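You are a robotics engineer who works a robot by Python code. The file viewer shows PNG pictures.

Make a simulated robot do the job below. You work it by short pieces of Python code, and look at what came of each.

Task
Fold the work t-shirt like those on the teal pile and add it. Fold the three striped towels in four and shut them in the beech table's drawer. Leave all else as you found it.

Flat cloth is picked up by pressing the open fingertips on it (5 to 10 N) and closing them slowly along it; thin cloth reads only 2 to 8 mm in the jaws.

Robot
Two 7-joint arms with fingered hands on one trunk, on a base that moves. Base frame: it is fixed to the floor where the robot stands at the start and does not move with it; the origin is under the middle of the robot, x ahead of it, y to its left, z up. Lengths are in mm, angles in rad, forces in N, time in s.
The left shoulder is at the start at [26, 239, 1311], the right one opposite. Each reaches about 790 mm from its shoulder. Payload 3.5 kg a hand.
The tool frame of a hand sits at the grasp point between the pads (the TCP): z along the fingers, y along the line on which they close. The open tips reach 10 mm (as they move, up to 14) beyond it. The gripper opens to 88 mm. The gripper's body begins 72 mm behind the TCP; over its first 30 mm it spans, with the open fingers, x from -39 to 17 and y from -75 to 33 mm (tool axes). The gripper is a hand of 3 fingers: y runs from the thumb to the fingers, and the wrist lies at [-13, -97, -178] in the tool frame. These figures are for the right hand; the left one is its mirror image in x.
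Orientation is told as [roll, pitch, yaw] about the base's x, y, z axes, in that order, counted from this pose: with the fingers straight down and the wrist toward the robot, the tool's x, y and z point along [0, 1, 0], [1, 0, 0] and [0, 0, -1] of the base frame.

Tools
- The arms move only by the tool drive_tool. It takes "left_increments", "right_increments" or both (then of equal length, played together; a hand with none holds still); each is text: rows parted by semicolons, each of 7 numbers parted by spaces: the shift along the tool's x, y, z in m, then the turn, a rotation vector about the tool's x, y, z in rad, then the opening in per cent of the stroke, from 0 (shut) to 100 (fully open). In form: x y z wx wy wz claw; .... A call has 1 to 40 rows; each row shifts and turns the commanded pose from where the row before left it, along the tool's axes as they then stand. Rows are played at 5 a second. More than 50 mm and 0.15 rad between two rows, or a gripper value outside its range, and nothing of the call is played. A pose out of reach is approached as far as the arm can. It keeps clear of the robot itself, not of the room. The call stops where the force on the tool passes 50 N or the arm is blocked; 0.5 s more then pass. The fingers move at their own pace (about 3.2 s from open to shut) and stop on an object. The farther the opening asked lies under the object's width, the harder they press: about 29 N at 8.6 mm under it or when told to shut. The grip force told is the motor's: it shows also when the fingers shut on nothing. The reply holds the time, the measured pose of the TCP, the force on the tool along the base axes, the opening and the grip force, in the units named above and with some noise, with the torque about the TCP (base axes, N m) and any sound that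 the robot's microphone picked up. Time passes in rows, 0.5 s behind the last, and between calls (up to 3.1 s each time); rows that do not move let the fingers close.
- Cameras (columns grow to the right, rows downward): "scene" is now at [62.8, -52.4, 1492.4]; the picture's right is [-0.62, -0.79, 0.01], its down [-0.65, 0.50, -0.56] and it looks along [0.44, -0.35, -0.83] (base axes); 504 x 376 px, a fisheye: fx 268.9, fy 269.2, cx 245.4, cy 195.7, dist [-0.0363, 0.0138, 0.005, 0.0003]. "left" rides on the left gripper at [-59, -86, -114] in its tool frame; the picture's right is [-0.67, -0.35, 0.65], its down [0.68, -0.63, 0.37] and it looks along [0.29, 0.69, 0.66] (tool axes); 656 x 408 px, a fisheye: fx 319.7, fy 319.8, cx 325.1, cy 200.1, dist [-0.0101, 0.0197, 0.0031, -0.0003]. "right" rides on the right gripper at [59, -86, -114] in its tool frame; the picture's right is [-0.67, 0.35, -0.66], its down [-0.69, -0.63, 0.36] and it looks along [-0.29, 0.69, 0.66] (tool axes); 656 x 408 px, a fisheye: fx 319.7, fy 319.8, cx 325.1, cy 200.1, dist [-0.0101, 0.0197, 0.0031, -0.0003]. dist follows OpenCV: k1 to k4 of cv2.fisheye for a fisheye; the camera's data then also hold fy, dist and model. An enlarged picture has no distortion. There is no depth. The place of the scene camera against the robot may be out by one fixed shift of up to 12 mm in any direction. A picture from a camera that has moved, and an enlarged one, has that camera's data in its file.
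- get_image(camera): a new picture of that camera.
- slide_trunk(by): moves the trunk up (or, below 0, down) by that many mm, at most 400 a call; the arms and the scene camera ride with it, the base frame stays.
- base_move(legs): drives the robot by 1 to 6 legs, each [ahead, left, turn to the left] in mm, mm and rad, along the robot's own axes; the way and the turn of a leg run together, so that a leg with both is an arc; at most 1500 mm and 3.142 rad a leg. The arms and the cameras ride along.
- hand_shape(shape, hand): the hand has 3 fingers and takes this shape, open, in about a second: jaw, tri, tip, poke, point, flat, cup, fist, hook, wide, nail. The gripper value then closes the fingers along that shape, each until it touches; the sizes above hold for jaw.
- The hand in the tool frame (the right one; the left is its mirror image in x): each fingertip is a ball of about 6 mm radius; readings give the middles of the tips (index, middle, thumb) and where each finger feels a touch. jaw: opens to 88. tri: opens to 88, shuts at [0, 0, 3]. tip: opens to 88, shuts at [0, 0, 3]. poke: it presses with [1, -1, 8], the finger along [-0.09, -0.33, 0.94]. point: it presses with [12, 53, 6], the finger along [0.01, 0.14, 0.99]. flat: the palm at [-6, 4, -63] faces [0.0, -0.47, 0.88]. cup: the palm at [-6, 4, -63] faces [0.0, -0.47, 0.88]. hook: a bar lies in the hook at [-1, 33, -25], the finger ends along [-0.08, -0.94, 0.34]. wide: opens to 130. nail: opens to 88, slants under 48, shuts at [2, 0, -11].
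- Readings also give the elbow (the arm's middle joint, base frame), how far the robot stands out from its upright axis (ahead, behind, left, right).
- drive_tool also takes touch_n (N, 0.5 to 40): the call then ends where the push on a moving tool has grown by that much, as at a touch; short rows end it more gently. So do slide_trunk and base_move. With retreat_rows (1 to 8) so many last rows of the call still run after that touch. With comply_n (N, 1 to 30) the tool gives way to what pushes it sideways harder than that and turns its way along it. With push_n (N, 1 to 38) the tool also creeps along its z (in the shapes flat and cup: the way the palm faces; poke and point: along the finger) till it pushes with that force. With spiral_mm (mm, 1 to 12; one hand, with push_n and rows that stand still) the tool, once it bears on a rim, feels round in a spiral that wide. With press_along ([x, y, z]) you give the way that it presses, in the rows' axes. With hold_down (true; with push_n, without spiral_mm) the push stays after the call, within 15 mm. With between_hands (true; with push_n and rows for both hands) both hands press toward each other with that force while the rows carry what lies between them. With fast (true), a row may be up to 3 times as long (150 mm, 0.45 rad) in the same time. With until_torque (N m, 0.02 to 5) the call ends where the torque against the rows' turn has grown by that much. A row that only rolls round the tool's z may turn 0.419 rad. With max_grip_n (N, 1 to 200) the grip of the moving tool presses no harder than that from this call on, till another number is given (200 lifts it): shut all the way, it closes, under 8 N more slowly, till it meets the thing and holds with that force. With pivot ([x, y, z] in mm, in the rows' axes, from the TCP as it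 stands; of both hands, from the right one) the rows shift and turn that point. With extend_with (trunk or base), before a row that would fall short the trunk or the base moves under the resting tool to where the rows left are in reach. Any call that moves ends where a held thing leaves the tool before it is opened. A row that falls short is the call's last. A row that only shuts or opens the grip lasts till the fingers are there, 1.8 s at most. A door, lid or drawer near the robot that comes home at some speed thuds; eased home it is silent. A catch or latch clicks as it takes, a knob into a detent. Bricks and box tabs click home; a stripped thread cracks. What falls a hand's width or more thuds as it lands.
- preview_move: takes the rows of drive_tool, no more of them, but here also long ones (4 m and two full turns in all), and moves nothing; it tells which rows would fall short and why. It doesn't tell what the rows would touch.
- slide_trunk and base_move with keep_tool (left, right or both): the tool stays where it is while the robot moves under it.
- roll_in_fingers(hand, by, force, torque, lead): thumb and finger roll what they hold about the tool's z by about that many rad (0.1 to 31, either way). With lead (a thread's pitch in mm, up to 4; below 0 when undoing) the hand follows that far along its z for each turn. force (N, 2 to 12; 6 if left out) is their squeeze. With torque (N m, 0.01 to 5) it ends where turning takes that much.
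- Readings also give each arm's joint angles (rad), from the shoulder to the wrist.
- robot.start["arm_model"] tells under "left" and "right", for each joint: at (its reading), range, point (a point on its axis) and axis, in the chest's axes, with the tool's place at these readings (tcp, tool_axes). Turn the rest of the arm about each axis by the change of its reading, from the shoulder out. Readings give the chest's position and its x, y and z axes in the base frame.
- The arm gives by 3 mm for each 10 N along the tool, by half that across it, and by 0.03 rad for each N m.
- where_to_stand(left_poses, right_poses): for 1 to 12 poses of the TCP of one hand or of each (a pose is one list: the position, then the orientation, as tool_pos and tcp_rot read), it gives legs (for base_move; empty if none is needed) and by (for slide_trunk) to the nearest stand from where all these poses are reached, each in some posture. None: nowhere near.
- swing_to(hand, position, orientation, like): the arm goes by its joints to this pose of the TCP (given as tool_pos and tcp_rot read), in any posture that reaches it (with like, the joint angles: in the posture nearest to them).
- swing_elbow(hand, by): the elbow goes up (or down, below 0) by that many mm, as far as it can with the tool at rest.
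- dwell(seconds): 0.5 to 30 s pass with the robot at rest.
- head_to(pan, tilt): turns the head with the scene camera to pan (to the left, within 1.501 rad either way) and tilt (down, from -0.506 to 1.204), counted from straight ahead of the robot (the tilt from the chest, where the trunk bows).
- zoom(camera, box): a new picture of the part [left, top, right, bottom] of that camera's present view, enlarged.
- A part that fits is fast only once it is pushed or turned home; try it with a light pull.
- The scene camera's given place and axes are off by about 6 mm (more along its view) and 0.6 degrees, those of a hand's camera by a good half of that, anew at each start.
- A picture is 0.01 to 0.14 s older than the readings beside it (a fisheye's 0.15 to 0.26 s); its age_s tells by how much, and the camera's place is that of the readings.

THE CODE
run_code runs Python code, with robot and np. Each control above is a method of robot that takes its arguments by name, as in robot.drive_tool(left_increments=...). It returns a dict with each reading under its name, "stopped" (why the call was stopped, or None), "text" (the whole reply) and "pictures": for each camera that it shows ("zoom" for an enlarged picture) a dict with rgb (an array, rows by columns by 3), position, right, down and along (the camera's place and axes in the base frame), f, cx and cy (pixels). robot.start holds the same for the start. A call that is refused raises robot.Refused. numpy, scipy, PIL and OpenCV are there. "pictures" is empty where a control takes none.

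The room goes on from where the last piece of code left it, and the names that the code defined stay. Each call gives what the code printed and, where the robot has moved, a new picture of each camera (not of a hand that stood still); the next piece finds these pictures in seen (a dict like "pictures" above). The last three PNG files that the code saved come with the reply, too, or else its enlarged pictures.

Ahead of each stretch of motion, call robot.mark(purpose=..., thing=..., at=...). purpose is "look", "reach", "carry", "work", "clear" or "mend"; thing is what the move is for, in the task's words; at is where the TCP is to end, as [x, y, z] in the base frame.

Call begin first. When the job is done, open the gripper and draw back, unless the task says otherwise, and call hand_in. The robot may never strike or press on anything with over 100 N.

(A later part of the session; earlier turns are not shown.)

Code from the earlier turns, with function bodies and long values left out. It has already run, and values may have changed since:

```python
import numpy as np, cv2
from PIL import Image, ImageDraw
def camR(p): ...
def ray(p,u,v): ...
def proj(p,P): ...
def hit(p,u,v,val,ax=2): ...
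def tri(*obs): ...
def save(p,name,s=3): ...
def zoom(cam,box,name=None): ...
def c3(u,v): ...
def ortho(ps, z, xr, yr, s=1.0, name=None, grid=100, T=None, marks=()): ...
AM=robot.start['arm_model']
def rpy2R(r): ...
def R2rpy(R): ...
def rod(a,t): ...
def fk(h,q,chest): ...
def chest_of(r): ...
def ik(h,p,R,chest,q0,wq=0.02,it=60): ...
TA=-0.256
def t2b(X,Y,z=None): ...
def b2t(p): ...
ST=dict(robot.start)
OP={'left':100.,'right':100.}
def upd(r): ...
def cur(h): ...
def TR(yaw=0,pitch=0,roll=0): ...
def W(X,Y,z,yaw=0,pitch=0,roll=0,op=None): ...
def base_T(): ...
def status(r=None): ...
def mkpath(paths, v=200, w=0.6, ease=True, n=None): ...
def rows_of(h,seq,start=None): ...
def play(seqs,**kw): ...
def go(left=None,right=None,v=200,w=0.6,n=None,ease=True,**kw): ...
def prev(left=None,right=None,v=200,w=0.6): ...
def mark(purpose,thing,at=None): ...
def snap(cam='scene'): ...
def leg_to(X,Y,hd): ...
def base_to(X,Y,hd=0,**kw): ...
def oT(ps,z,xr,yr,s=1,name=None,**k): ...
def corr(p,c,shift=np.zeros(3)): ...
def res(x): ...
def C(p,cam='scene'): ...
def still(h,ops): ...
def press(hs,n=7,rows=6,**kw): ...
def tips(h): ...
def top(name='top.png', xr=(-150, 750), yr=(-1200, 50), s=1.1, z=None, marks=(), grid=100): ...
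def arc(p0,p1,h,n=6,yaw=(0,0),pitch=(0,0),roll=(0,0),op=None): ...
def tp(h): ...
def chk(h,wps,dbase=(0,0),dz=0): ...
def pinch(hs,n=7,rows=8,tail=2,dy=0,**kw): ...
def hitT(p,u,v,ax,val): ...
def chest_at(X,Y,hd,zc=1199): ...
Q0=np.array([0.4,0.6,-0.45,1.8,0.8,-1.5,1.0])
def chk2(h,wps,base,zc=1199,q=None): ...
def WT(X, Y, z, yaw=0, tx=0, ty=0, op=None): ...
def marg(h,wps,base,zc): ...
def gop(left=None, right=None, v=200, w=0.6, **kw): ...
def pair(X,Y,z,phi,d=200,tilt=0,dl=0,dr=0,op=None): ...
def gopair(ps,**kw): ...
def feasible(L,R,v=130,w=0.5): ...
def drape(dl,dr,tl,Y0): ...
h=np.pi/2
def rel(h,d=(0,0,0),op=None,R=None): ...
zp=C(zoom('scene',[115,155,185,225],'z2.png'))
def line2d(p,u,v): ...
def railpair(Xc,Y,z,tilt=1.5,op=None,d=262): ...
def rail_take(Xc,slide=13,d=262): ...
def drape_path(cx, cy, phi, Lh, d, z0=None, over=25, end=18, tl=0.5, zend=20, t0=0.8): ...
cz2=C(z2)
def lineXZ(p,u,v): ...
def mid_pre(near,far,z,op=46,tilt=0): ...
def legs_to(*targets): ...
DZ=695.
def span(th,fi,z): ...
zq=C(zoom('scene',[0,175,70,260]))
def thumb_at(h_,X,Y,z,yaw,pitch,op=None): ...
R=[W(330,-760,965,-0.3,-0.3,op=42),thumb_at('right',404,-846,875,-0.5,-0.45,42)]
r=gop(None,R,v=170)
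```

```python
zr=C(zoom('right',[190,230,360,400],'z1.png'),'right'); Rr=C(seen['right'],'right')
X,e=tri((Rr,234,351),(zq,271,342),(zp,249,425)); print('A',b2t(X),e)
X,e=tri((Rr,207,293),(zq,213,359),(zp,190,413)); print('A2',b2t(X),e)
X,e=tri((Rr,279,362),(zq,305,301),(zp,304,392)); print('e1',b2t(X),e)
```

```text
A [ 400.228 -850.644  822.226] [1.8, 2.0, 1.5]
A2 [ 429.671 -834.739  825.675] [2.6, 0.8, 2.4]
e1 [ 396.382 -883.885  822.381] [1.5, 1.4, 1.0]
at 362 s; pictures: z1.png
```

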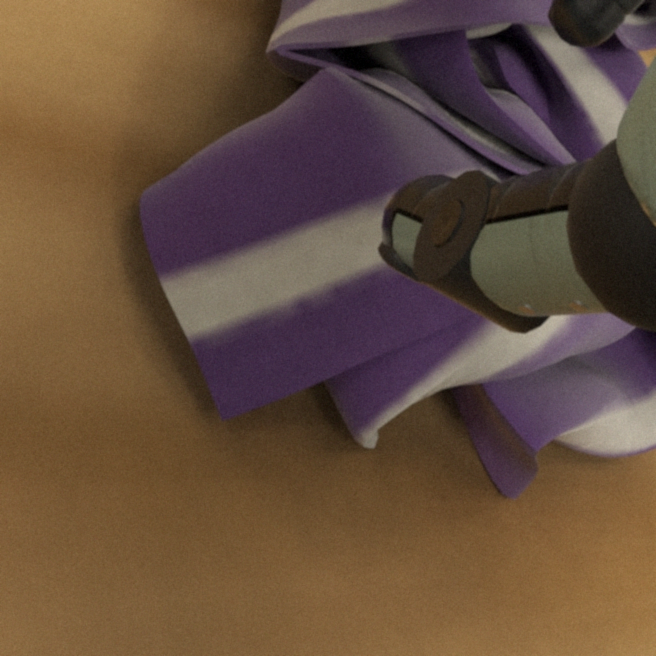

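```python
R1=[thumb_at('right',410,-853,850,-0.6,-0.65,42),thumb_at('right',410,-853,828,-0.6,-0.65,42)]
R2=[thumb_at('right',380,-800,827.5,-0.7,-0.6,42),thumb_at('right',365,-720,827.5,-0.85,-0.5,42),thumb_at('right',350,-640,827.5,-0.95,-0.4,42)]
print(feasible(None,R1+R2,70))
r=gop(None,R1,v=50); status(r); print(tips('right'))
mark('work','purple striped towel',t2b(365,-660,840))
r=gop(None,R2,v=80); status(r); print(tips('right'))
zoom('right',[150,150,450,408],'z1.png'); _=top(xr=(200,700),yr=(-1100,-500),s=1.8,grid=50)
```

```text
(True, 21, 'every row is in reach')
  > right joints allow a turn about the tool's z of: [1.396, -2.443]
  > stops so far: 1
L T [ 194.8 -243.1  959.7] rpy [-0.   -0.2   0.02] F [1.0, 0.3, -0.4] w 39.3 g 0.0 q [ 0.24  0.29 -0.15  2.41  0.76 -2.07  1.06] el [-116. -137.  912.]
R T [ 425.2 -863.3  844.7] rpy [-0.   -0.65 -0.6 ] F [0.7, -4.0, -0.9] w 36.3 g 0.0 q [ 0.65  0.72 -0.68  1.19 -0.15 -1.13  1.95] el [   1. -854. 1010.]
t 363.7 base [-227.717 -454.575    0.018] chest [-228. -455. 1197.] bow 0.09 trunk [-273.0, 182.0] out [680.0, 250.0, 380.0, 480.0]
[[ 445.6 -871.4  855.5]
 [ 438.3 -883.3  856.5]
 [ 410.9 -852.6  829.1]]
  > right joints allow a turn about the tool's z of: [0.873, -3.316]
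  > stops so far: 1
L T [ 194.8 -242.7  959.7] rpy [-0.   -0.2   0.02] F [0.9, 0.5, -0.4] w 39.3 g 0.0 q [ 0.24  0.29 -0.15  2.41  0.76 -2.07  1.06] el [-116. -136.  912.]
R T [ 362.8 -656.2  840.5] rpy [ 0.   -0.41 -0.95] F [1.3, -5.2, 0.5] w 36.7 g 0.0 q [ 0.69  0.1  -0.43  1.22 -0.06 -1.94  2.08] el [  13. -684.  960.]
t 367.2 base [-227.717 -454.575    0.018] chest [-228. -454. 1198.] bow 0.09 trunk [-273.0, 182.0] out [620.0, 250.0, 380.0, 300.0]
[[ 380.3 -672.4  846. ]
 [ 369.4 -681.3  846.7]
 [ 350.9 -638.5  827.4]]
at 367 s; pictures: scene, right, z1.png, top.png
```

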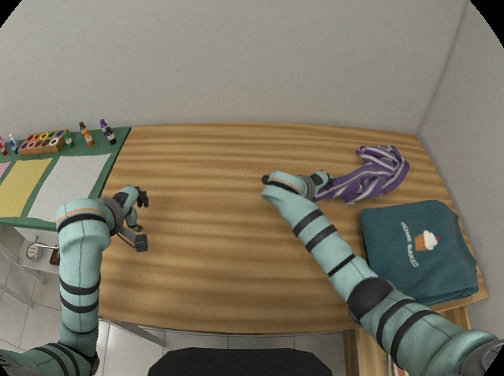

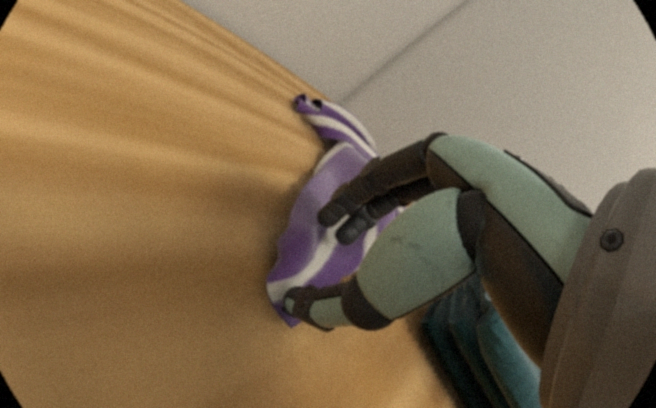

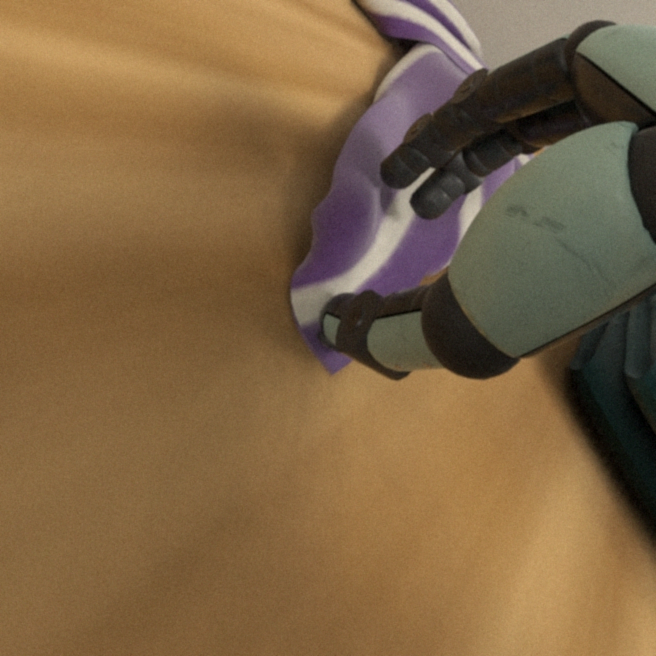

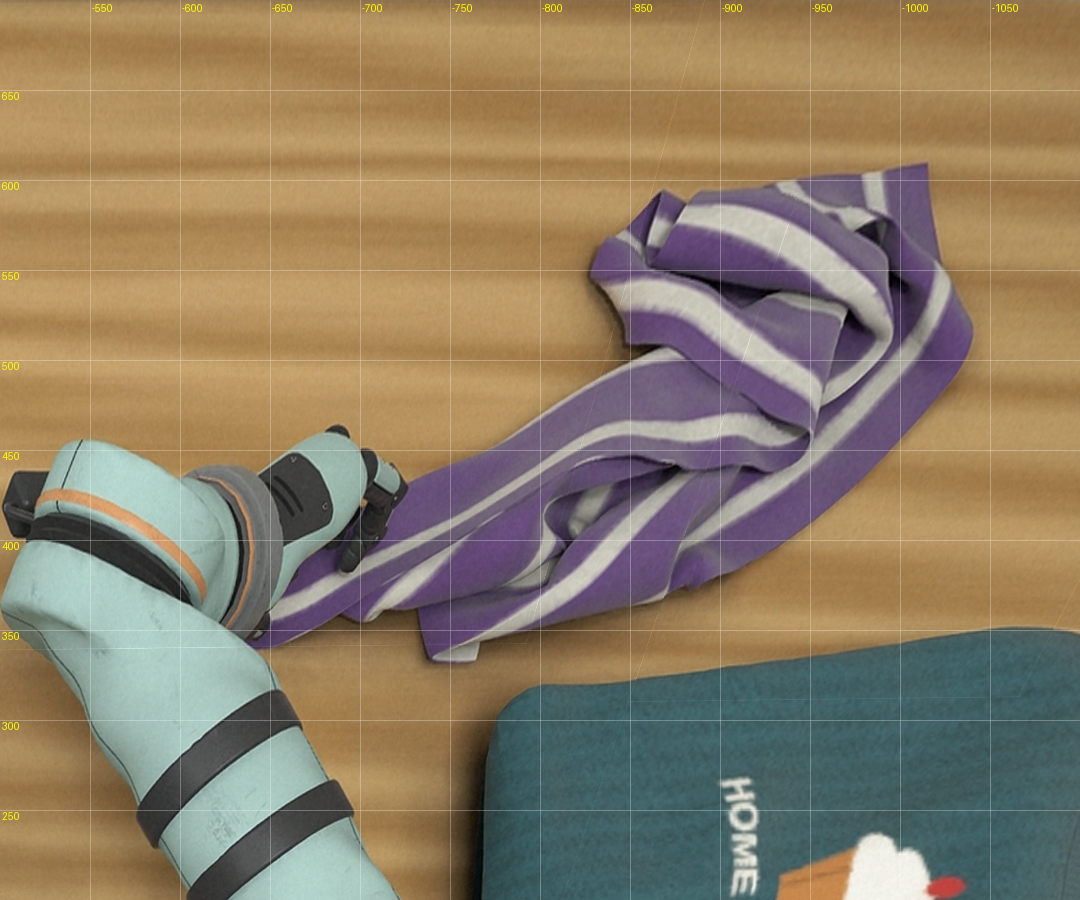

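```python
mark('reach','purple striped towel',t2b(362,-655,831))
r=gop(None,[thumb_at('right',350,-638,828.5,-0.95,0.0,36)],v=40,w=0.4)
r=press(['right'],7,6); status(r); print(tips('right'))
r=pinch(['right'],7,8,2,max_grip_n=22); status(r); print(ST['right_fingertips'])
if ST['right_gripper_width']>2:
    mark('work','purple striped towel',t2b(300,-520,1300))
    r=gop(None,[W(365,-655,880,-0.9,-0.1),W(385,-660,1000,-0.6,-0.4)],v=120); status(r)
    zoom('right',[150,100,450,408],'z1.png')
```

```text
> right joints allow a turn about the tool's z of: [0.698, -2.618]
  > stops so far: 1
L T [ 194.6 -242.4  959.8] rpy [-0.   -0.2   0.02] F [1.0, 0.3, -0.1] w 39.3 g 0.0 q [ 0.24  0.29 -0.15  2.41  0.76 -2.07  1.06] el [-116. -137.  912.]
R T [ 363.5 -656.9  831.8] rpy [-0.   -0.01 -0.95] F [-0.4, -0.8, 7.8] w 31.8 g 0.0 q [ 0.75  0.1  -0.19  1.21  0.27 -1.97  1.89] el [  28. -684.  972.]
t 370.4 base [-227.717 -454.575    0.018] chest [-228. -454. 1197.] bow 0.09 trunk [-273.0, 182.0] out [620.0, 250.0, 380.0, 300.0]
[[ 380.3 -670.9  829. ]
 [ 367.  -680.1  829.3]
 [ 349.9 -638.8  830. ]]
  > right joints allow a turn about the tool's z of: [0.698, -2.618]
  > stops so far: 1
L T [ 194.3 -242.3  959.9] rpy [-0.   -0.2   0.02] F [1.2, 0.8, -0.1] w 39.3 g 0.1 q [ 0.24  0.29 -0.15  2.41  0.76 -2.07  1.06] el [-115. -137.  912.]
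R T [ 362.9 -656.7  831.1] rpy [ 0.   -0.   -0.95] F [-1.4, -1.1, 7.4] w 5.7 g 21.5 q [ 0.74  0.1  -0.18  1.21  0.27 -1.97  1.89] el [  28. -684.  972.]
t 373.7 base [-227.717 -454.575    0.018] chest [-229. -454. 1197.] bow 0.09 trunk [-273.0, 182.0] out [620.0, 250.0, 380.0, 300.0]
[[11.6, 3.5, 2.1], [-8.8, 8.8, 1.8], [0.9, -3.7, 0.1]]
  > right joints allow a turn about the tool's z of: [1.571, -3.665]
  > stops so far: 1
L T [ 195.  -242.8  959.7] rpy [-0.   -0.2   0.02] F [0.6, 1.9, -1.0] w 39.3 g 0.1 q [ 0.24  0.29 -0.15  2.41  0.76 -2.07  1.06] el [-116. -137.  911.]
R T [ 386.  -662.1  995.3] rpy [ 0.   -0.4  -0.61] F [0.2, -1.7, -2.4] w 2.0 g 22.2 q [ 0.78  0.27 -0.33  1.66  0.26 -2.02  1.62] el [  41. -730.  988.]
t 376.8 base [-227.717 -454.575    0.018] chest [-227. -455. 1197.] bow 0.09 trunk [-273.0, 182.0] out [640.0, 250.0, 380.0, 350.0]
at 377 s; pictures: scene, right, z1.png
```

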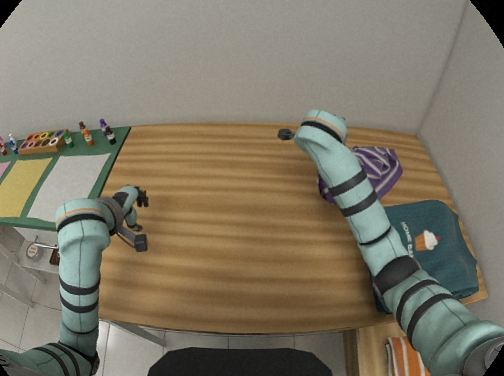

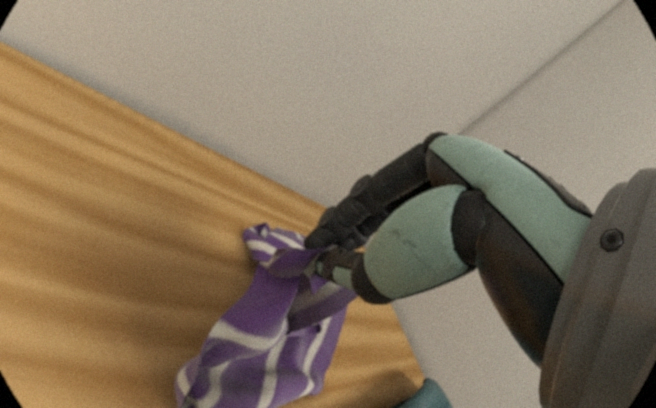

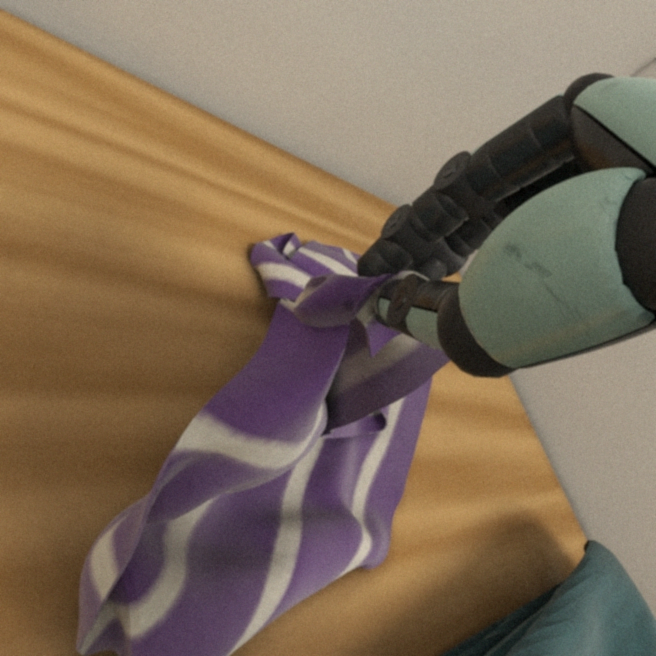

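```python
r=gop(None,[W(400,-680,1120,-0.3,-0.6),W(360,-620,1280,0.1,-0.9)],v=130); status(r)
r=upd(robot.slide_trunk(by=110)); status(r)
r=gop(None,[W(270,-500,1400,0.45,-0.95)],v=130); status(r)
```

```text
> right joints allow a turn about the tool's z of: [1.745, -5.061]
  > stops so far: 1
L T [ 195.2 -243.1  959.7] rpy [-0.   -0.2   0.02] F [1.3, 1.4, -1.1] w 39.3 g 0.2 q [ 0.24  0.29 -0.15  2.41  0.76 -2.07  1.06] el [-116. -137.  911.]
R T [ 360.  -621.3 1280.6] rpy [ 0.  -0.9  0.1] F [0.5, -4.6, -4.6] w 1.4 g 21.8 q [ 1.04  0.65 -0.19  2.07  0.72 -1.64  1.11] el [  84. -816. 1093.]
t 380.0 base [-227.717 -454.575    0.018] chest [-227. -455. 1196.] bow 0.09 trunk [-273.0, 182.0] out [600.0, 250.0, 380.0, 440.0]
  > stops so far: 1
L T [ 195.2 -243.2 1069. ] rpy [-0.   -0.2   0.02] F [-0.1, 0.6, -0.4] w 39.3 g 0.0 q [ 0.19 -0.02 -0.02  2.32  0.59 -2.    0.7 ] el [-136. -223. 1017.]
R T [ 360.6 -621.9 1389.3] rpy [ 0.  -0.9  0.1] F [0.4, -4.1, -3.1] w 1.4 g 21.7 q [ 0.94  0.41 -0.07  1.98  0.6  -1.57  0.85] el [  66. -762. 1176.]
t 381.9 base [-227.717 -454.575    0.018] chest [-250. -456. 1309.] bow 0.02 trunk [-383.0, 72.0] out [610.0, 250.0, 300.0, 380.0]
  > right joints allow a turn about the tool's z of: [0.873, -5.061]
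  > stops so far: 1
L T [ 195.3 -243.  1069.5] rpy [-0.   -0.2   0.02] F [-0.5, 0.4, -0.1] w 39.3 g 0.1 q [ 0.19 -0.02 -0.02  2.32  0.59 -2.    0.7 ] el [-135. -223. 1017.]
R T [ 268.8 -498.9 1400.8] rpy [ 0.01 -0.95  0.45] F [0.3, -3.0, -2.7] w 1.5 g 21.7 q [ 0.96  0.27 -0.17  2.2   0.78 -1.66  0.89] el [  69. -719. 1167.]
t 383.8 base [-227.717 -454.575    0.018] chest [-250. -455. 1308.] bow 0.02 trunk [-383.0, 72.0] out [520.0, 250.0, 300.0, 330.0]
at 384 s; pictures: scene, right, left
```

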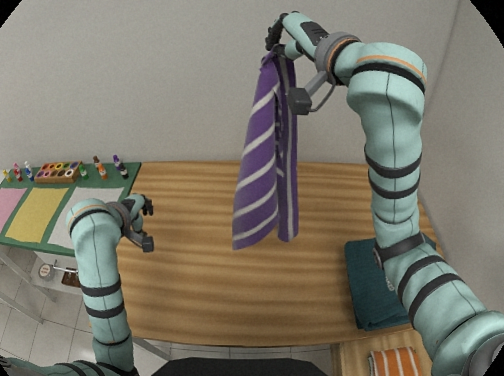

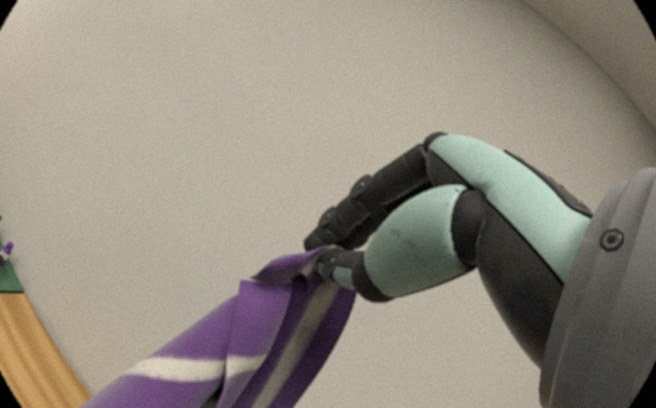

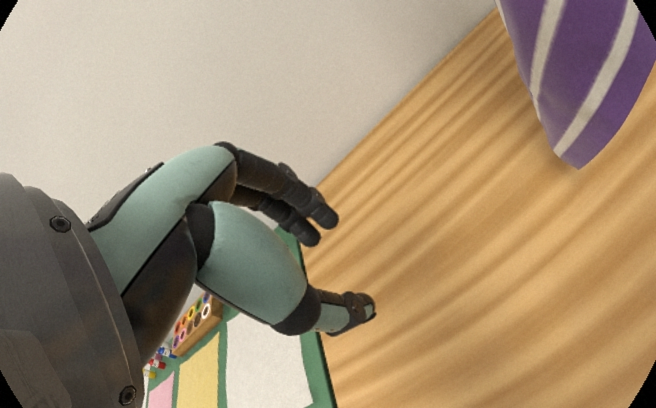

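```python
za=C(zoom('scene',[225,40,325,150],'z1.png')); zb=C(zoom('scene',[215,140,325,255],'z2.png')); zc=C(zoom('left',[460,0,656,190],'z3.png'),'left')
print(ST['clock'])
```

```text
383.8
at 387 s; pictures: z1.png, z2.png, z3.png
```

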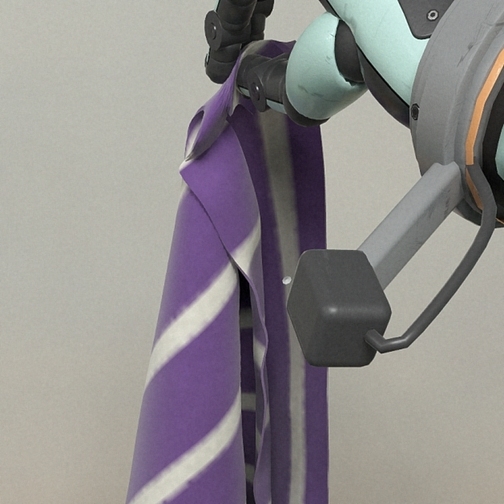

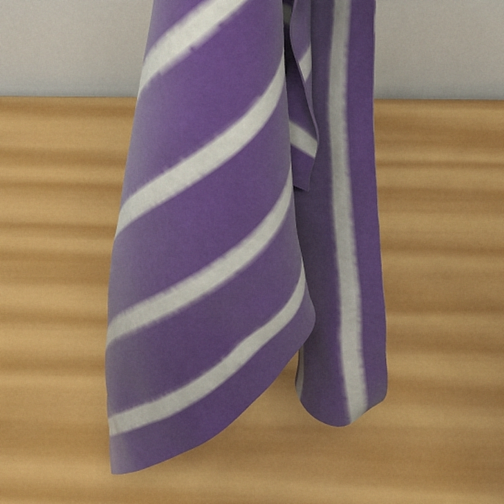

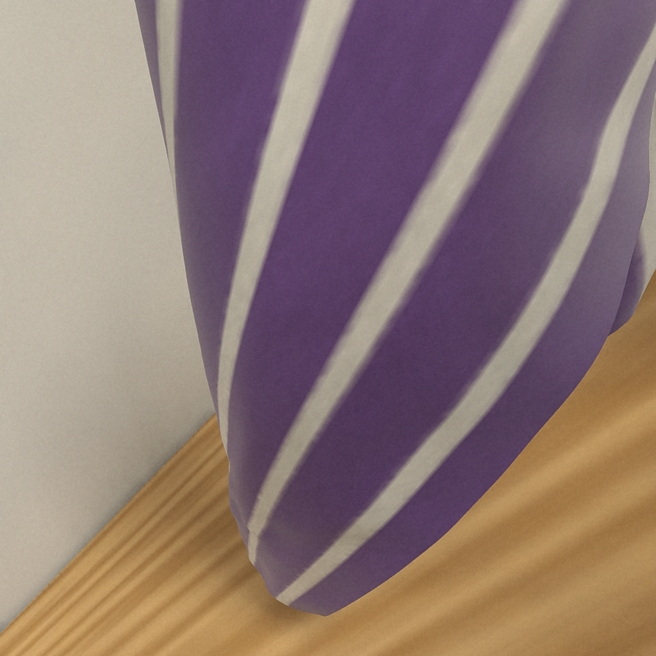

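```python
def WA(X,Y,z,yaw,az,tilt,op=None): return WT(X,Y,z,yaw,tilt*np.sin(az),-tilt*np.cos(az),op)
A=tp('right')
for nm,uv in dict(D=(385,395),Dlow=(345,427),Dl=(300,395),B=(308,190),cone=(112,473)).items():
    print(nm,[hitT(zb,*uv,2,z).round() for z in (1080,1000,950,900)])
X,e=tri((zb,112,473),(zc,326,616)); print('cone tip',b2t(X),e)
for yawend in (3.0,3.3):
    R=[WA(268,-480,1400,0.45+(yawend-0.45)*t,0.45+0.35*t,0.95) for t in (0.25,0.5,0.75,1)]
    print(yawend,feasible(None,R,100,0.6))
```

```text
D [array([ 174., -573., 1080.]), array([ 230., -593., 1000.]), array([ 266., -606.,  950.]), array([ 301., -618.,  900.])]
Dlow [array([ 156., -552., 1080.]), array([ 209., -569., 1000.]), array([ 242., -579.,  950.]), array([ 275., -589.,  900.])]
Dl [array([ 173., -533., 1080.]), array([ 230., -546., 1000.]), array([ 265., -554.,  950.]), array([ 300., -562.,  900.])]
B [array([ 311., -549., 1080.]), array([ 393., -564., 1000.]), array([ 444., -574.,  950.]), array([ 495., -584.,  900.])]
cone [array([ 130., -446., 1080.]), array([ 179., -443., 1000.]), array([ 209., -441.,  950.]), array([ 239., -439.,  900.])]
cone tip [ 260.215 -437.325  865.905] [0.2, 0.2]
3.0 (True, 22, 'every row is in reach')
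3.3 (True, 24, 'every row is in reach')
at 390 s; pictures: scene
```

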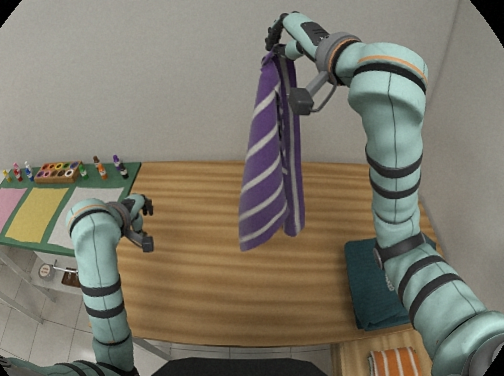

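```python
mark('work','purple striped towel',t2b(275,-500,1400))
R=[WA(269+6*t,-499,1400,0.45+(3.2-0.45)*t,0.45+0.3*t,0.95) for t in (0.25,0.5,0.75,1)]
r=gop(None,R,v=100,w=0.5); status(r)
```

```text
> right joints allow a turn about the tool's z of: [4.014, -2.269]
  > stops so far: 1
L T [ 195.2 -243.2 1069.8] rpy [-0.   -0.2   0.02] F [-0.6, 0.3, -0.3] w 39.3 g 0.1 q [ 0.19 -0.02 -0.02  2.32  0.59 -2.    0.7 ] el [-136. -223. 1017.]
R T [ 274.5 -500.  1401.2] rpy [-0.72  0.68  2.93] F [-1.1, -3.5, -3.7] w 1.7 g 21.6 q [ 1.57  0.64 -0.49  1.33  2.6  -2.34 -1.37] el [ 102. -760. 1375.]
t 396.1 base [-227.717 -454.575    0.018] chest [-250. -455. 1309.] bow 0.02 trunk [-383.0, 72.0] out [530.0, 250.0, 300.0, 390.0]
at 396 s; pictures: scene, right
```

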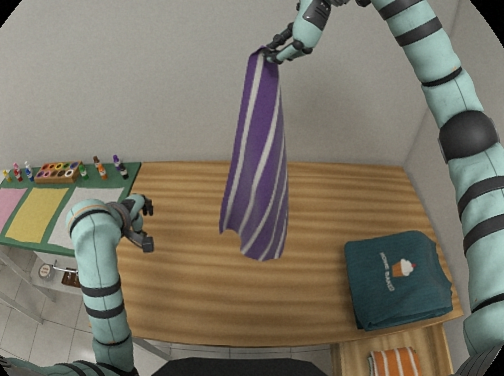

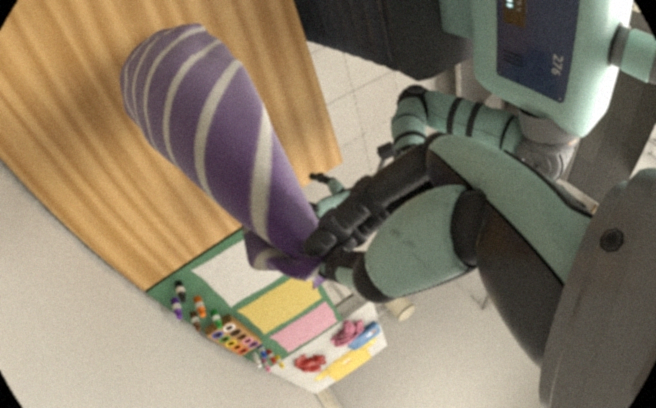

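```python
zb=C(zoom('scene',[200,170,300,270],'z1.png')); zc=C(zoom('left',[420,0,656,200],'z2.png'),'left')
```

```text
at 399 s; pictures: z1.png, z2.png
```

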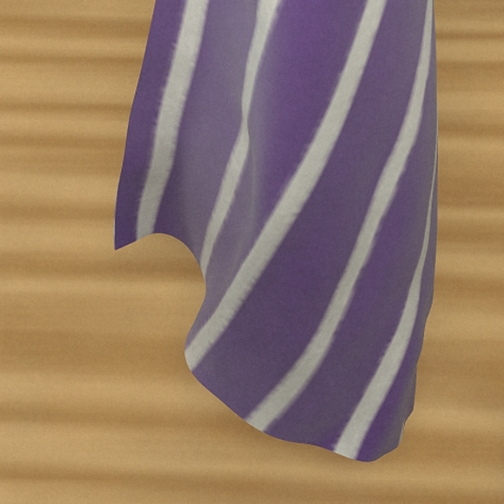

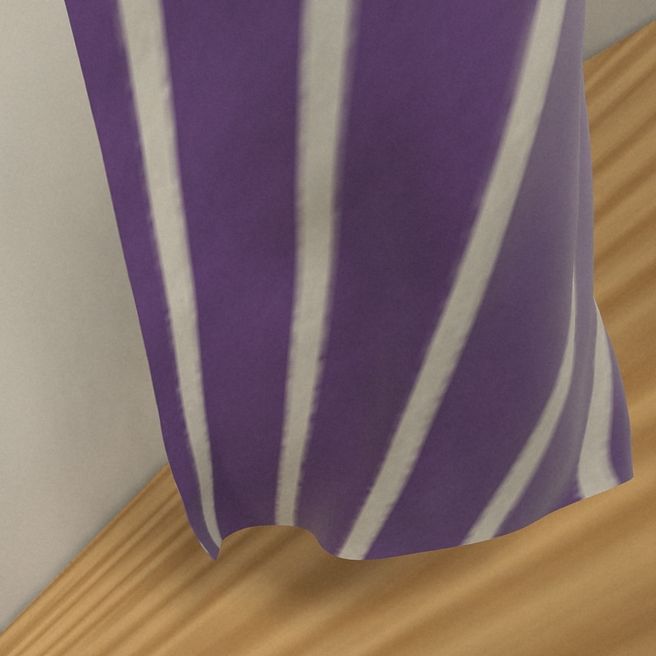

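```python
for nm,ob in dict(D=[(zb,115,250),(zc,216,560)],s1=[(zb,146,236),(zc,221,541)],s2=[(zb,205,275),(zc,287,526)],s3=[(zb,190,367),(zc,350,559)],s4=[(zb,257,427),(zc,478,541)]).items():
    X,e=tri(*ob); print(nm,b2t(X).round(),e)
zb2=C(zoom('scene',[200,170,300,270])); print(np.abs(zb2['rgb'].astype(int)-zb['rgb']).mean())
m=lambda z:(z['rgb'][...,2].astype(int)>z['rgb'][...,1])
print(np.argwhere(m(zb)[240])[:1],np.argwhere(m(zb2)[240])[:1])
```

```text
D [ 292. -396.  959.] [0.1, 0.1]
s1 [ 304. -412.  958.] [1.1, 1.1]
s2 [ 287. -445.  944.] [0.5, 0.5]
s3 [ 237. -438.  934.] [2.0, 2.0]
s4 [ 209. -473.  921.] [1.1, 1.1]
3.8932810006718737
[[114]] [[116]]
at 401 s; pictures: 494_zoom.png
```

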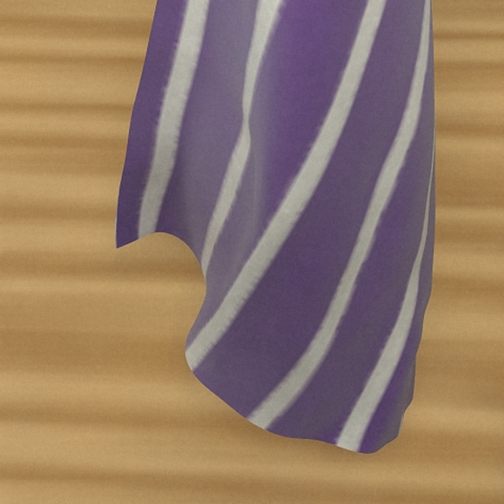

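```python
def side(X,Y,z,az,dip,op=None,flip=False):
    a=TA+az; zz=np.array([np.cos(a)*np.cos(dip),np.sin(a)*np.cos(dip),-np.sin(dip)]); yy=np.array([-np.sin(a),np.cos(a),0])*(-1 if flip else 1)
    return (t2b(X,Y,z),np.array([np.cross(yy,zz),yy,zz]).T,op)
az=-1.05
mark('reach','purple striped towel',t2b(302,-416,982))
L=[side(252,-325,1010,az,0.3,46),side(280,-376,992,az,0.25,44)]
print(feasible(L+[side(302,-416,982,az,0.25,44)],None,130))
r=gop(L,None,v=130); status(r)
zb=C(zoom('scene',[180,170,290,270],'z1.png')); zc=C(zoom('left',[240,100,500,360],'z2.png'),'left')
```

```text
(True, 19, 'every row is in reach')
  > left joints allow a turn about the tool's z of: [5.236, -0.524]
  > stops so far: 1
L T [ 279.3 -376.   991.7] rpy [-1.32  0.    0.52] F [0.9, 5.2, 0.4] w 39.2 g 0.0 q [ 0.08  0.11 -0.28  1.69  0.47 -0.41  1.28] el [-169. -191. 1011.]
R T [ 274.2 -499.8 1401.3] rpy [-0.72  0.68  2.93] F [-1.2, -4.7, -2.8] w 1.7 g 22.0 q [ 1.57  0.64 -0.49  1.33  2.6  -2.34 -1.37] el [ 102. -760. 1375.]
t 405.0 base [-227.717 -454.575    0.018] chest [-250. -455. 1309.] bow 0.02 trunk [-383.0, 72.0] out [540.0, 250.0, 320.0, 390.0]
at 405 s; pictures: scene, left, z1.png, z2.png
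```

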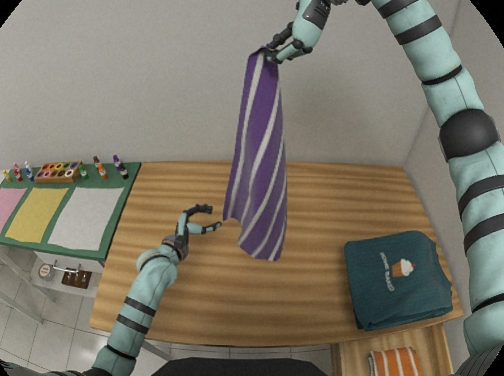

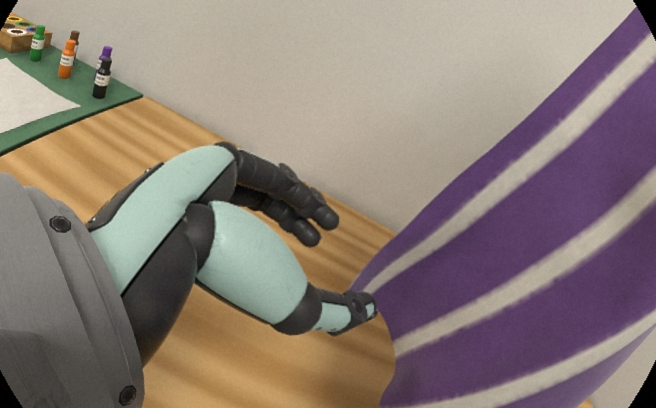

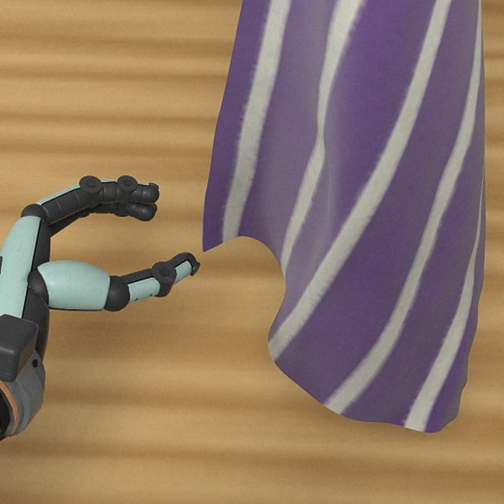

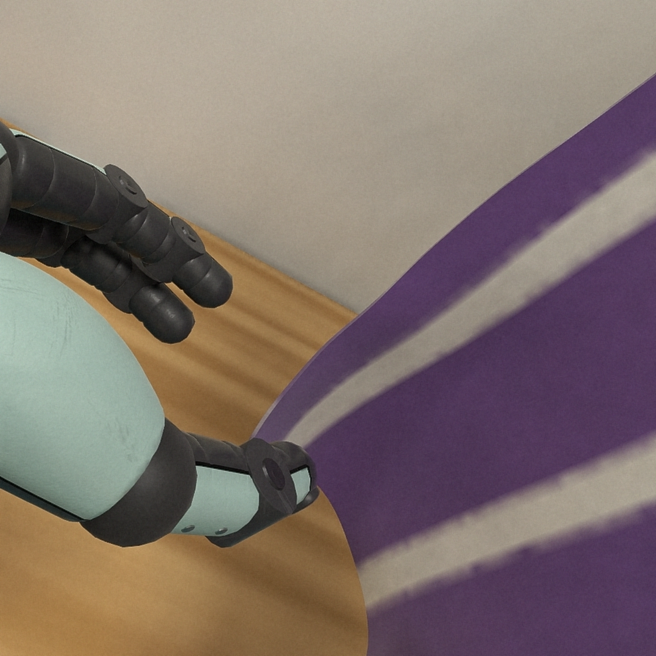

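```python
r=gop([side(303,-420,980,az,0.25,44)],None,v=60)
r=upd(robot.drive_tool(left_increments=still('left',[20,0,0,0]),max_grip_n=18)); OP['left']=0.; status(r); print(ST['left_fingertips'])
print([l for l in r['text'].split('\n') if 'touch' in l])
zb=C(zoom('scene',[180,170,290,270],'z1.png')); zc=C(zoom('left',[240,100,500,360],'z2.png'),'left')
```

```text
> left joints allow a turn about the tool's z of: [5.236, -0.175]
  > stops so far: 1
L T [ 303.5 -419.1  980. ] rpy [-1.32  0.    0.52] F [-0.7, 5.1, 0.4] w 0.0 g 18.0 q [ 0.16 -0.02 -0.27  1.53  0.38 -0.35  1.23] el [-145. -229. 1015.]
R T [ 274.5 -500.3 1401. ] rpy [-0.72  0.68  2.93] F [-1.1, -4.8, -3.1] w 1.7 g 22.1 q [ 1.57  0.64 -0.49  1.33  2.6  -2.34 -1.37] el [ 102. -760. 1375.]
t 410.7 base [-227.717 -454.575    0.018] chest [-250. -456. 1309.] bow 0.02 trunk [-383.0, 72.0] out [550.0, 250.0, 300.0, 390.0]
[[-6.4, 0.1, 3.1], [7.2, 0.1, 2.2], [1.1, -6.0, 3.1]]
[]
at 411 s; pictures: scene, left, z1.png, z2.png
```

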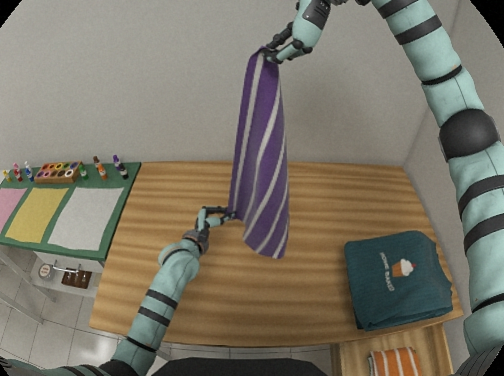

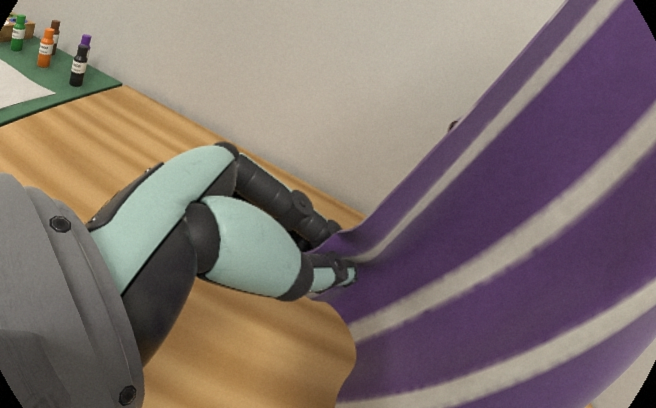

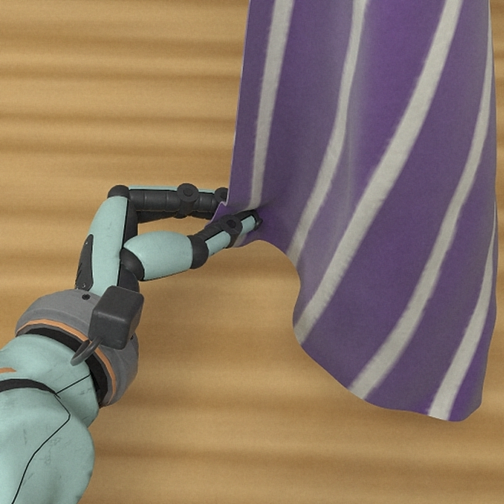

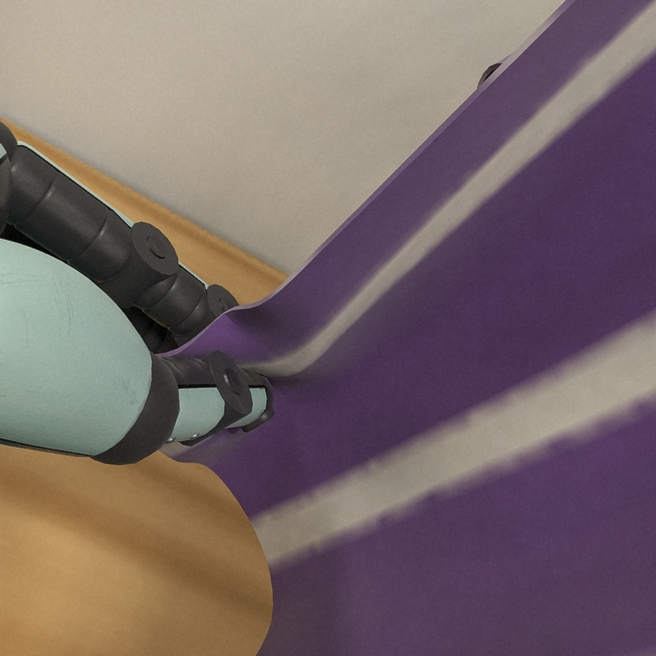

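```python
print(tp('left'),tp('right'),OP)
```

```text
[ 303.514 -419.105  980.   ] [ 274.527 -500.29  1401.   ] {'left': 0.0, 'right': 0.0}
at 411 s; pictures: none, as the robot has not moved
```

```python
status()
ims=[snap(c)['rgb'] for c in('scene','left','right')]
Image.fromarray(ims[0]).resize((1008,752),Image.LANCZOS).save('s.png')
Image.fromarray(np.vstack(ims[1:])).save('h.png')
print(Q0, np.array(AM['right']['range']), np.array(AM['left']['range']))
```

```text
L T [ 303.5 -419.1  980. ] rpy [-1.32  0.    0.52] F [-0.7, 5.1, 0.4] w 0.0 g 18.0 q [ 0.16 -0.02 -0.27  1.53  0.38 -0.35  1.23] el [-145. -229. 1015.]
R T [ 274.5 -500.3 1401. ] rpy [-0.72  0.68  2.93] F [-1.1, -4.8, -3.1] w 1.7 g 22.1 q [ 1.57  0.64 -0.49  1.33  2.6  -2.34 -1.37] el [ 102. -760. 1375.]
t 410.7 base [-227.717 -454.575    0.018] chest [-250. -456. 1309.] bow 0.02 trunk [-383.0, 72.0] out [550.0, 250.0, 300.0, 390.0]
[ 0.4   0.6  -0.45  1.8   0.8  -1.5   1.  ] [[-1.152  2.967]
 [-0.401  2.566]
 [-2.566  2.566]
 [ 0.035  2.513]
 [-2.862  2.862]
 [-2.862  2.862]
 [-3.002  3.002]] [[-1.152  2.967]
 [-0.401  2.566]
 [-2.566  2.566]
 [ 0.035  2.513]
 [-2.862  2.862]
 [-2.862  2.862]
 [-3.002  3.002]]
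at 412 s; pictures: s.png, h.png
```

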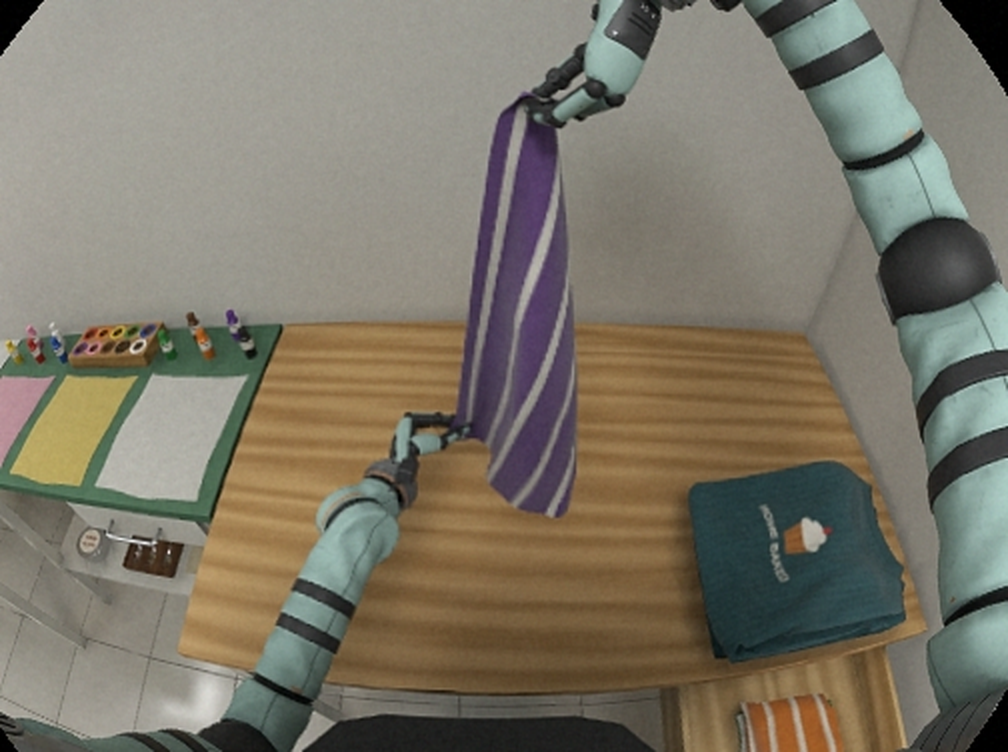

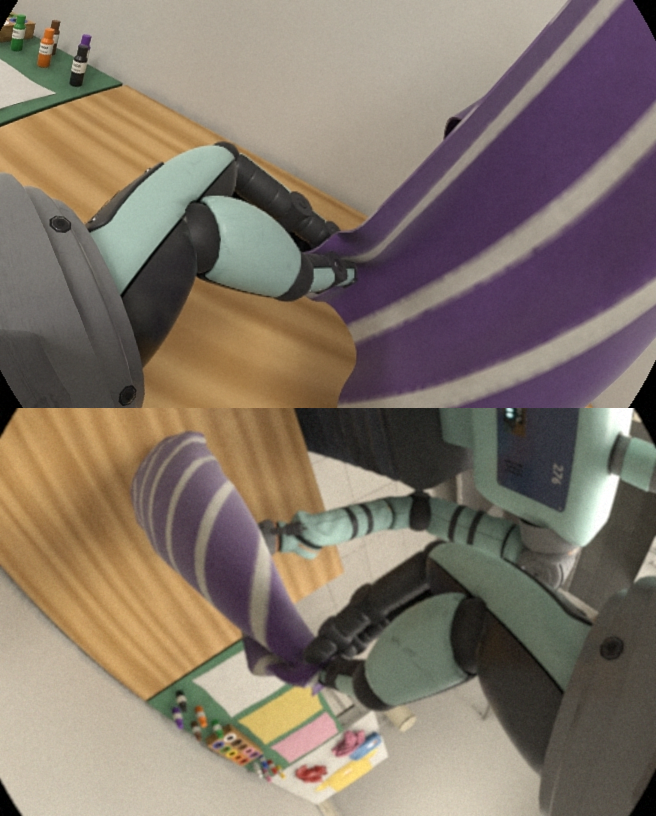

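```python
qR=np.array(ST['right_joint angles']); qL=np.array(ST['left_joint angles'])
def flat_pair(X,Y,z,phi,d,tl,tr=None,yr=3.0,azr=0.4,dl=0,op=None):
    lf=np.array([-np.sin(phi),np.cos(phi)]); tr=tl if tr is None else tr
    return (WA(X+d/2*lf[0],Y+d/2*lf[1],z,phi+dl,phi+dl*0.6,tl,op),WA(X-d/2*lf[0],Y-d/2*lf[1],z,phi+yr,phi+azr,tr,op))
B0=(-228,-455,0.018)
for zc in(1309,1199):
  for yr,azr in((3.0,0.4),(2.6,0.6)):
    print('zc',zc,yr,azr)
    ps=[flat_pair(400,-420,1200,0,425,.9,.95,yr,azr),flat_pair(430,-420,1120,0,425,.8,.95,yr,azr),flat_pair(250,-420,985,0,425,.65,.9,yr,azr,-.2),flat_pair(90,-420,845,0,425,.5,.8,yr,azr,-.4)]
    chk2('right',[p[1] for p in ps],B0,zc,qR)
    if yr==3.0: chk2('left',[p[0] for p in ps],B0,zc)
print('opposed pinch')
for phi in(0,-0.25,0.25):
    f=np.array([np.cos(phi),np.sin(phi)]); c=np.array([225,-420]); n_,f_=c-146*f,c+146*f
    print('phi',phi)
    if phi<=0:
        chk2('left',[W(*n_,831,phi-h),W(*n_,1090,phi-h)],B0); chk2('right',[W(*f_,831,phi+h),W(*f_,1090,phi+h)],B0)
    else:
        chk2('right',[W(*n_,831,phi+h),W(*n_,1090,phi+h)],B0); chk2('left',[W(*f_,831,phi-h),W(*f_,1090,phi-h)],B0)
```

```text
zc 1309 3.0 0.4
  r [ 400. -632. 1200.] q [ 1.19  0.72 -0.56  1.18  2.01 -1.92 -1.96] err 0.0 0.0 el [  85. -812. 1272.] wr [ 330. -705. 1376.]
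  r [ 430. -632. 1120.] q [ 1.11  0.54 -0.43  0.95  1.76 -1.83 -2.21] err 0.0 0.0 el [  89. -774. 1232.] wr [ 360. -705. 1296.]
  r [ 250. -632.  985.] q [ 0.65  0.92 -0.79  1.8   1.64 -1.38 -1.94] err 0.0 0.0 el [ -21. -898. 1174.] wr [ 188. -701. 1166.]
  r [  90. -632.  845.] q [ 0.44  1.01 -1.2   1.99  1.15 -0.97 -1.78] err 0.0 0.0 el [ -80. -923. 1153.] wr [  45. -694. 1033.]
  l [ 400. -208. 1200.] q [ 0.57  0.55 -0.25  1.79  0.15 -0.89  0.95] err 0.0 0.0 el [ -28.  -77. 1107.] wr [ 200. -195. 1235.]
  l [ 430. -208. 1120.] q [ 0.58  0.5  -0.31  1.55  0.06 -0.74  0.94] err 0.0 0.0 el [ -24.  -93. 1101.] wr [ 235. -195. 1174.]
  l [ 250. -208.  985.] q [ 0.02  0.65 -0.37  1.96  0.03 -0.59  0.85] err 0.0 0.0 el [-188.  -39. 1063.] wr [  70. -165. 1069.]
  l [  90. -208.  845.] q [-0.37  0.66 -0.44  1.87 -0.27 -0.14  0.7 ] err 0.0 0.0 el [-307.  -42. 1077.] wr [ -66. -141.  956.]
zc 1309 2.6 0.6
  r [ 400. -632. 1200.] q [ 1.11  0.58 -0.18  0.97  2.14 -2.05 -1.81] err 0.0 0.0 el [  86. -790. 1240.] wr [ 352. -765. 1346.]
  r [ 430. -632. 1120.] q [ 1.16  0.38  0.15  0.6   1.72 -2.03 -2.15] err 0.0 0.0 el [  98. -739. 1234.] wr [ 382. -765. 1266.]
  r [ 250. -632.  985.] q [ 0.41  0.67 -0.32  1.61  1.93 -1.61 -1.98] err 0.0 0.0 el [ -59. -859. 1100.] wr [ 208. -761. 1136.]
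  r [  90. -632.  845.] q [ 0.02  0.78 -0.56  1.81  1.68 -1.18 -2.19] err 0.0 0.0 el [-177. -893. 1084.] wr [  61. -752. 1006.]
zc 1199 3.0 0.4
  r [ 400. -632. 1200.] q [ 1.5   0.87 -0.68  1.19  2.3  -2.04 -1.8 ] err 0.0 0.0 el [ 107. -822. 1238.] wr [ 330. -705. 1376.]
  r [ 430. -632. 1120.] q [ 1.35  0.74 -0.56  1.1   2.07 -1.98 -1.95] err 0.0 0.0 el [ 115. -803. 1183.] wr [ 360. -705. 1296.]
  r [ 250. -632.  985.] q [ 0.91  1.16 -0.79  2.03  1.9  -1.45 -1.73] err 0.0 0.0 el [  12. -927. 1143.] wr [ 188. -701. 1166.]
  r [  90. -632.  845.] q [ 0.56  1.23 -1.06  2.37  1.31 -1.18 -1.54] err 0.0 0.0 el [ -57. -954. 1100.] wr [  45. -694. 1033.]
  l [ 400. -208. 1200.] q [ 0.81  0.67 -0.17  1.94  0.47 -1.25  0.97] err 0.0 0.0 el [  31.  -60. 1046.] wr [ 200. -195. 1235.]
  l [ 430. -208. 1120.] q [ 0.76  0.62 -0.24  1.78  0.39 -1.1   0.93] err 0.0 0.0 el [  23.  -71. 1026.] wr [ 235. -195. 1174.]
  l [ 250. -208.  985.] q [ 0.12  0.75 -0.2   2.3   0.41 -0.99  0.85] err 0.0 0.0 el [-153.  -13.  972.] wr [  70. -165. 1069.]
  l [  90. -208.  845.] q [-0.44  0.86 -0.32  2.32  0.02 -0.44  0.71] err 0.0 0.0 el [-308.    2. 1016.] wr [ -66. -141.  956.]
zc 1199 2.6 0.6
  r [ 400. -632. 1200.] q [ 1.36  0.76 -0.31  1.04  2.4  -2.11 -1.59] err 0.0 0.0 el [ 112. -812. 1194.] wr [ 352. -765. 1346.]
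  r [ 430. -632. 1120.] q [ 1.27  0.6  -0.15  0.89  2.16 -2.11 -1.77] err 0.0 0.0 el [ 119. -781. 1153.] wr [ 382. -765. 1266.]
  r [ 250. -632.  985.] q [ 0.58  0.94 -0.33  1.88  2.13 -1.57 -1.72] err 0.0 0.0 el [ -23. -911. 1054.] wr [ 208. -761. 1136.]
  r [  90. -632.  845.] q [ 0.11  1.09 -0.54  2.21  1.74 -1.12 -1.88] err 0.0 0.0 el [-141. -952. 1046.] wr [  61. -752. 1006.]
opposed pinch
phi 0
  l [  79. -420.  831.] q [ 0.69  0.72 -1.07  2.07  1.37 -1.19  0.  ] err 0.0 0.0 el [  -6.  -53. 1011.] wr [  92. -323. 1009.]
  l [  79. -420. 1090.] q [ 1.42  0.99 -0.97  2.31  2.05 -1.27  0.39] err 0.0 0.0 el [  74.  -40. 1220.] wr [  92. -323. 1268.]
  r [ 371. -420.  831.] q [ 1.37 -0.03 -0.2   0.06  1.43 -1.31 -1.14] err 16.0 0.02 el [ 111. -593. 1127.] wr [ 365. -520. 1013.]
  r [ 371. -420. 1090.] q [ 2.79 -0.2  -0.05  0.05  1.03 -2.23 -0.43] err 452.3 1.32 el [ -97. -464. 1428.] wr [  13. -261. 1599.]
phi -0.25
  l [  84. -384.  831.] q [ 0.72  0.8  -1.05  2.01  1.68 -1.23 -0.39] err 0.0 0.0 el [  -5.  -35. 1029.] wr [ 120. -293. 1009.]
  l [  84. -384. 1090.] q [ 1.32  1.05 -0.88  2.24  2.33 -1.39 -0.  ] err 0.0 0.0 el [  57.  -20. 1206.] wr [ 120. -293. 1268.]
  r [ 366. -456.  831.] q [ 1.08  0.16 -0.52  0.68  1.52 -1.3  -0.64] err 0.0 0.0 el [  94. -667. 1053.] wr [ 355. -553. 1009.]
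  r [ 366. -456. 1090.] q [ 1.41  0.42 -0.6   1.04  1.92 -1.73 -0.03] err 0.0 0.0 el [ 135. -709. 1167.] wr [ 355. -553. 1268.]
phi 0.25
  r [  84. -456.  831.] q [ 0.78  0.65 -1.11  1.95  1.56 -1.22 -0.23] err 0.0 0.0 el [  33. -821. 1017.] wr [ 120. -547. 1009.]
  r [  84. -456. 1090.] q [ 1.41  0.87 -0.96  2.19  2.18 -1.35  0.17] err 0.0 0.0 el [ 105. -827. 1206.] wr [ 120. -547. 1268.]
  l [ 366. -384.  831.] q [ 1.03  0.24 -0.46  0.73  1.57 -1.39 -0.69] err 0.0 0.0 el [  83. -202. 1046.] wr [ 355. -287. 1009.]
  l [ 366. -384. 1090.] q [ 1.37  0.51 -0.58  1.07  2.01 -1.79 -0.09] err 0.0 0.0 el [ 121. -156. 1164.] wr [ 355. -287. 1268.]
at 412 s; pictures: none, as the robot has not moved
```

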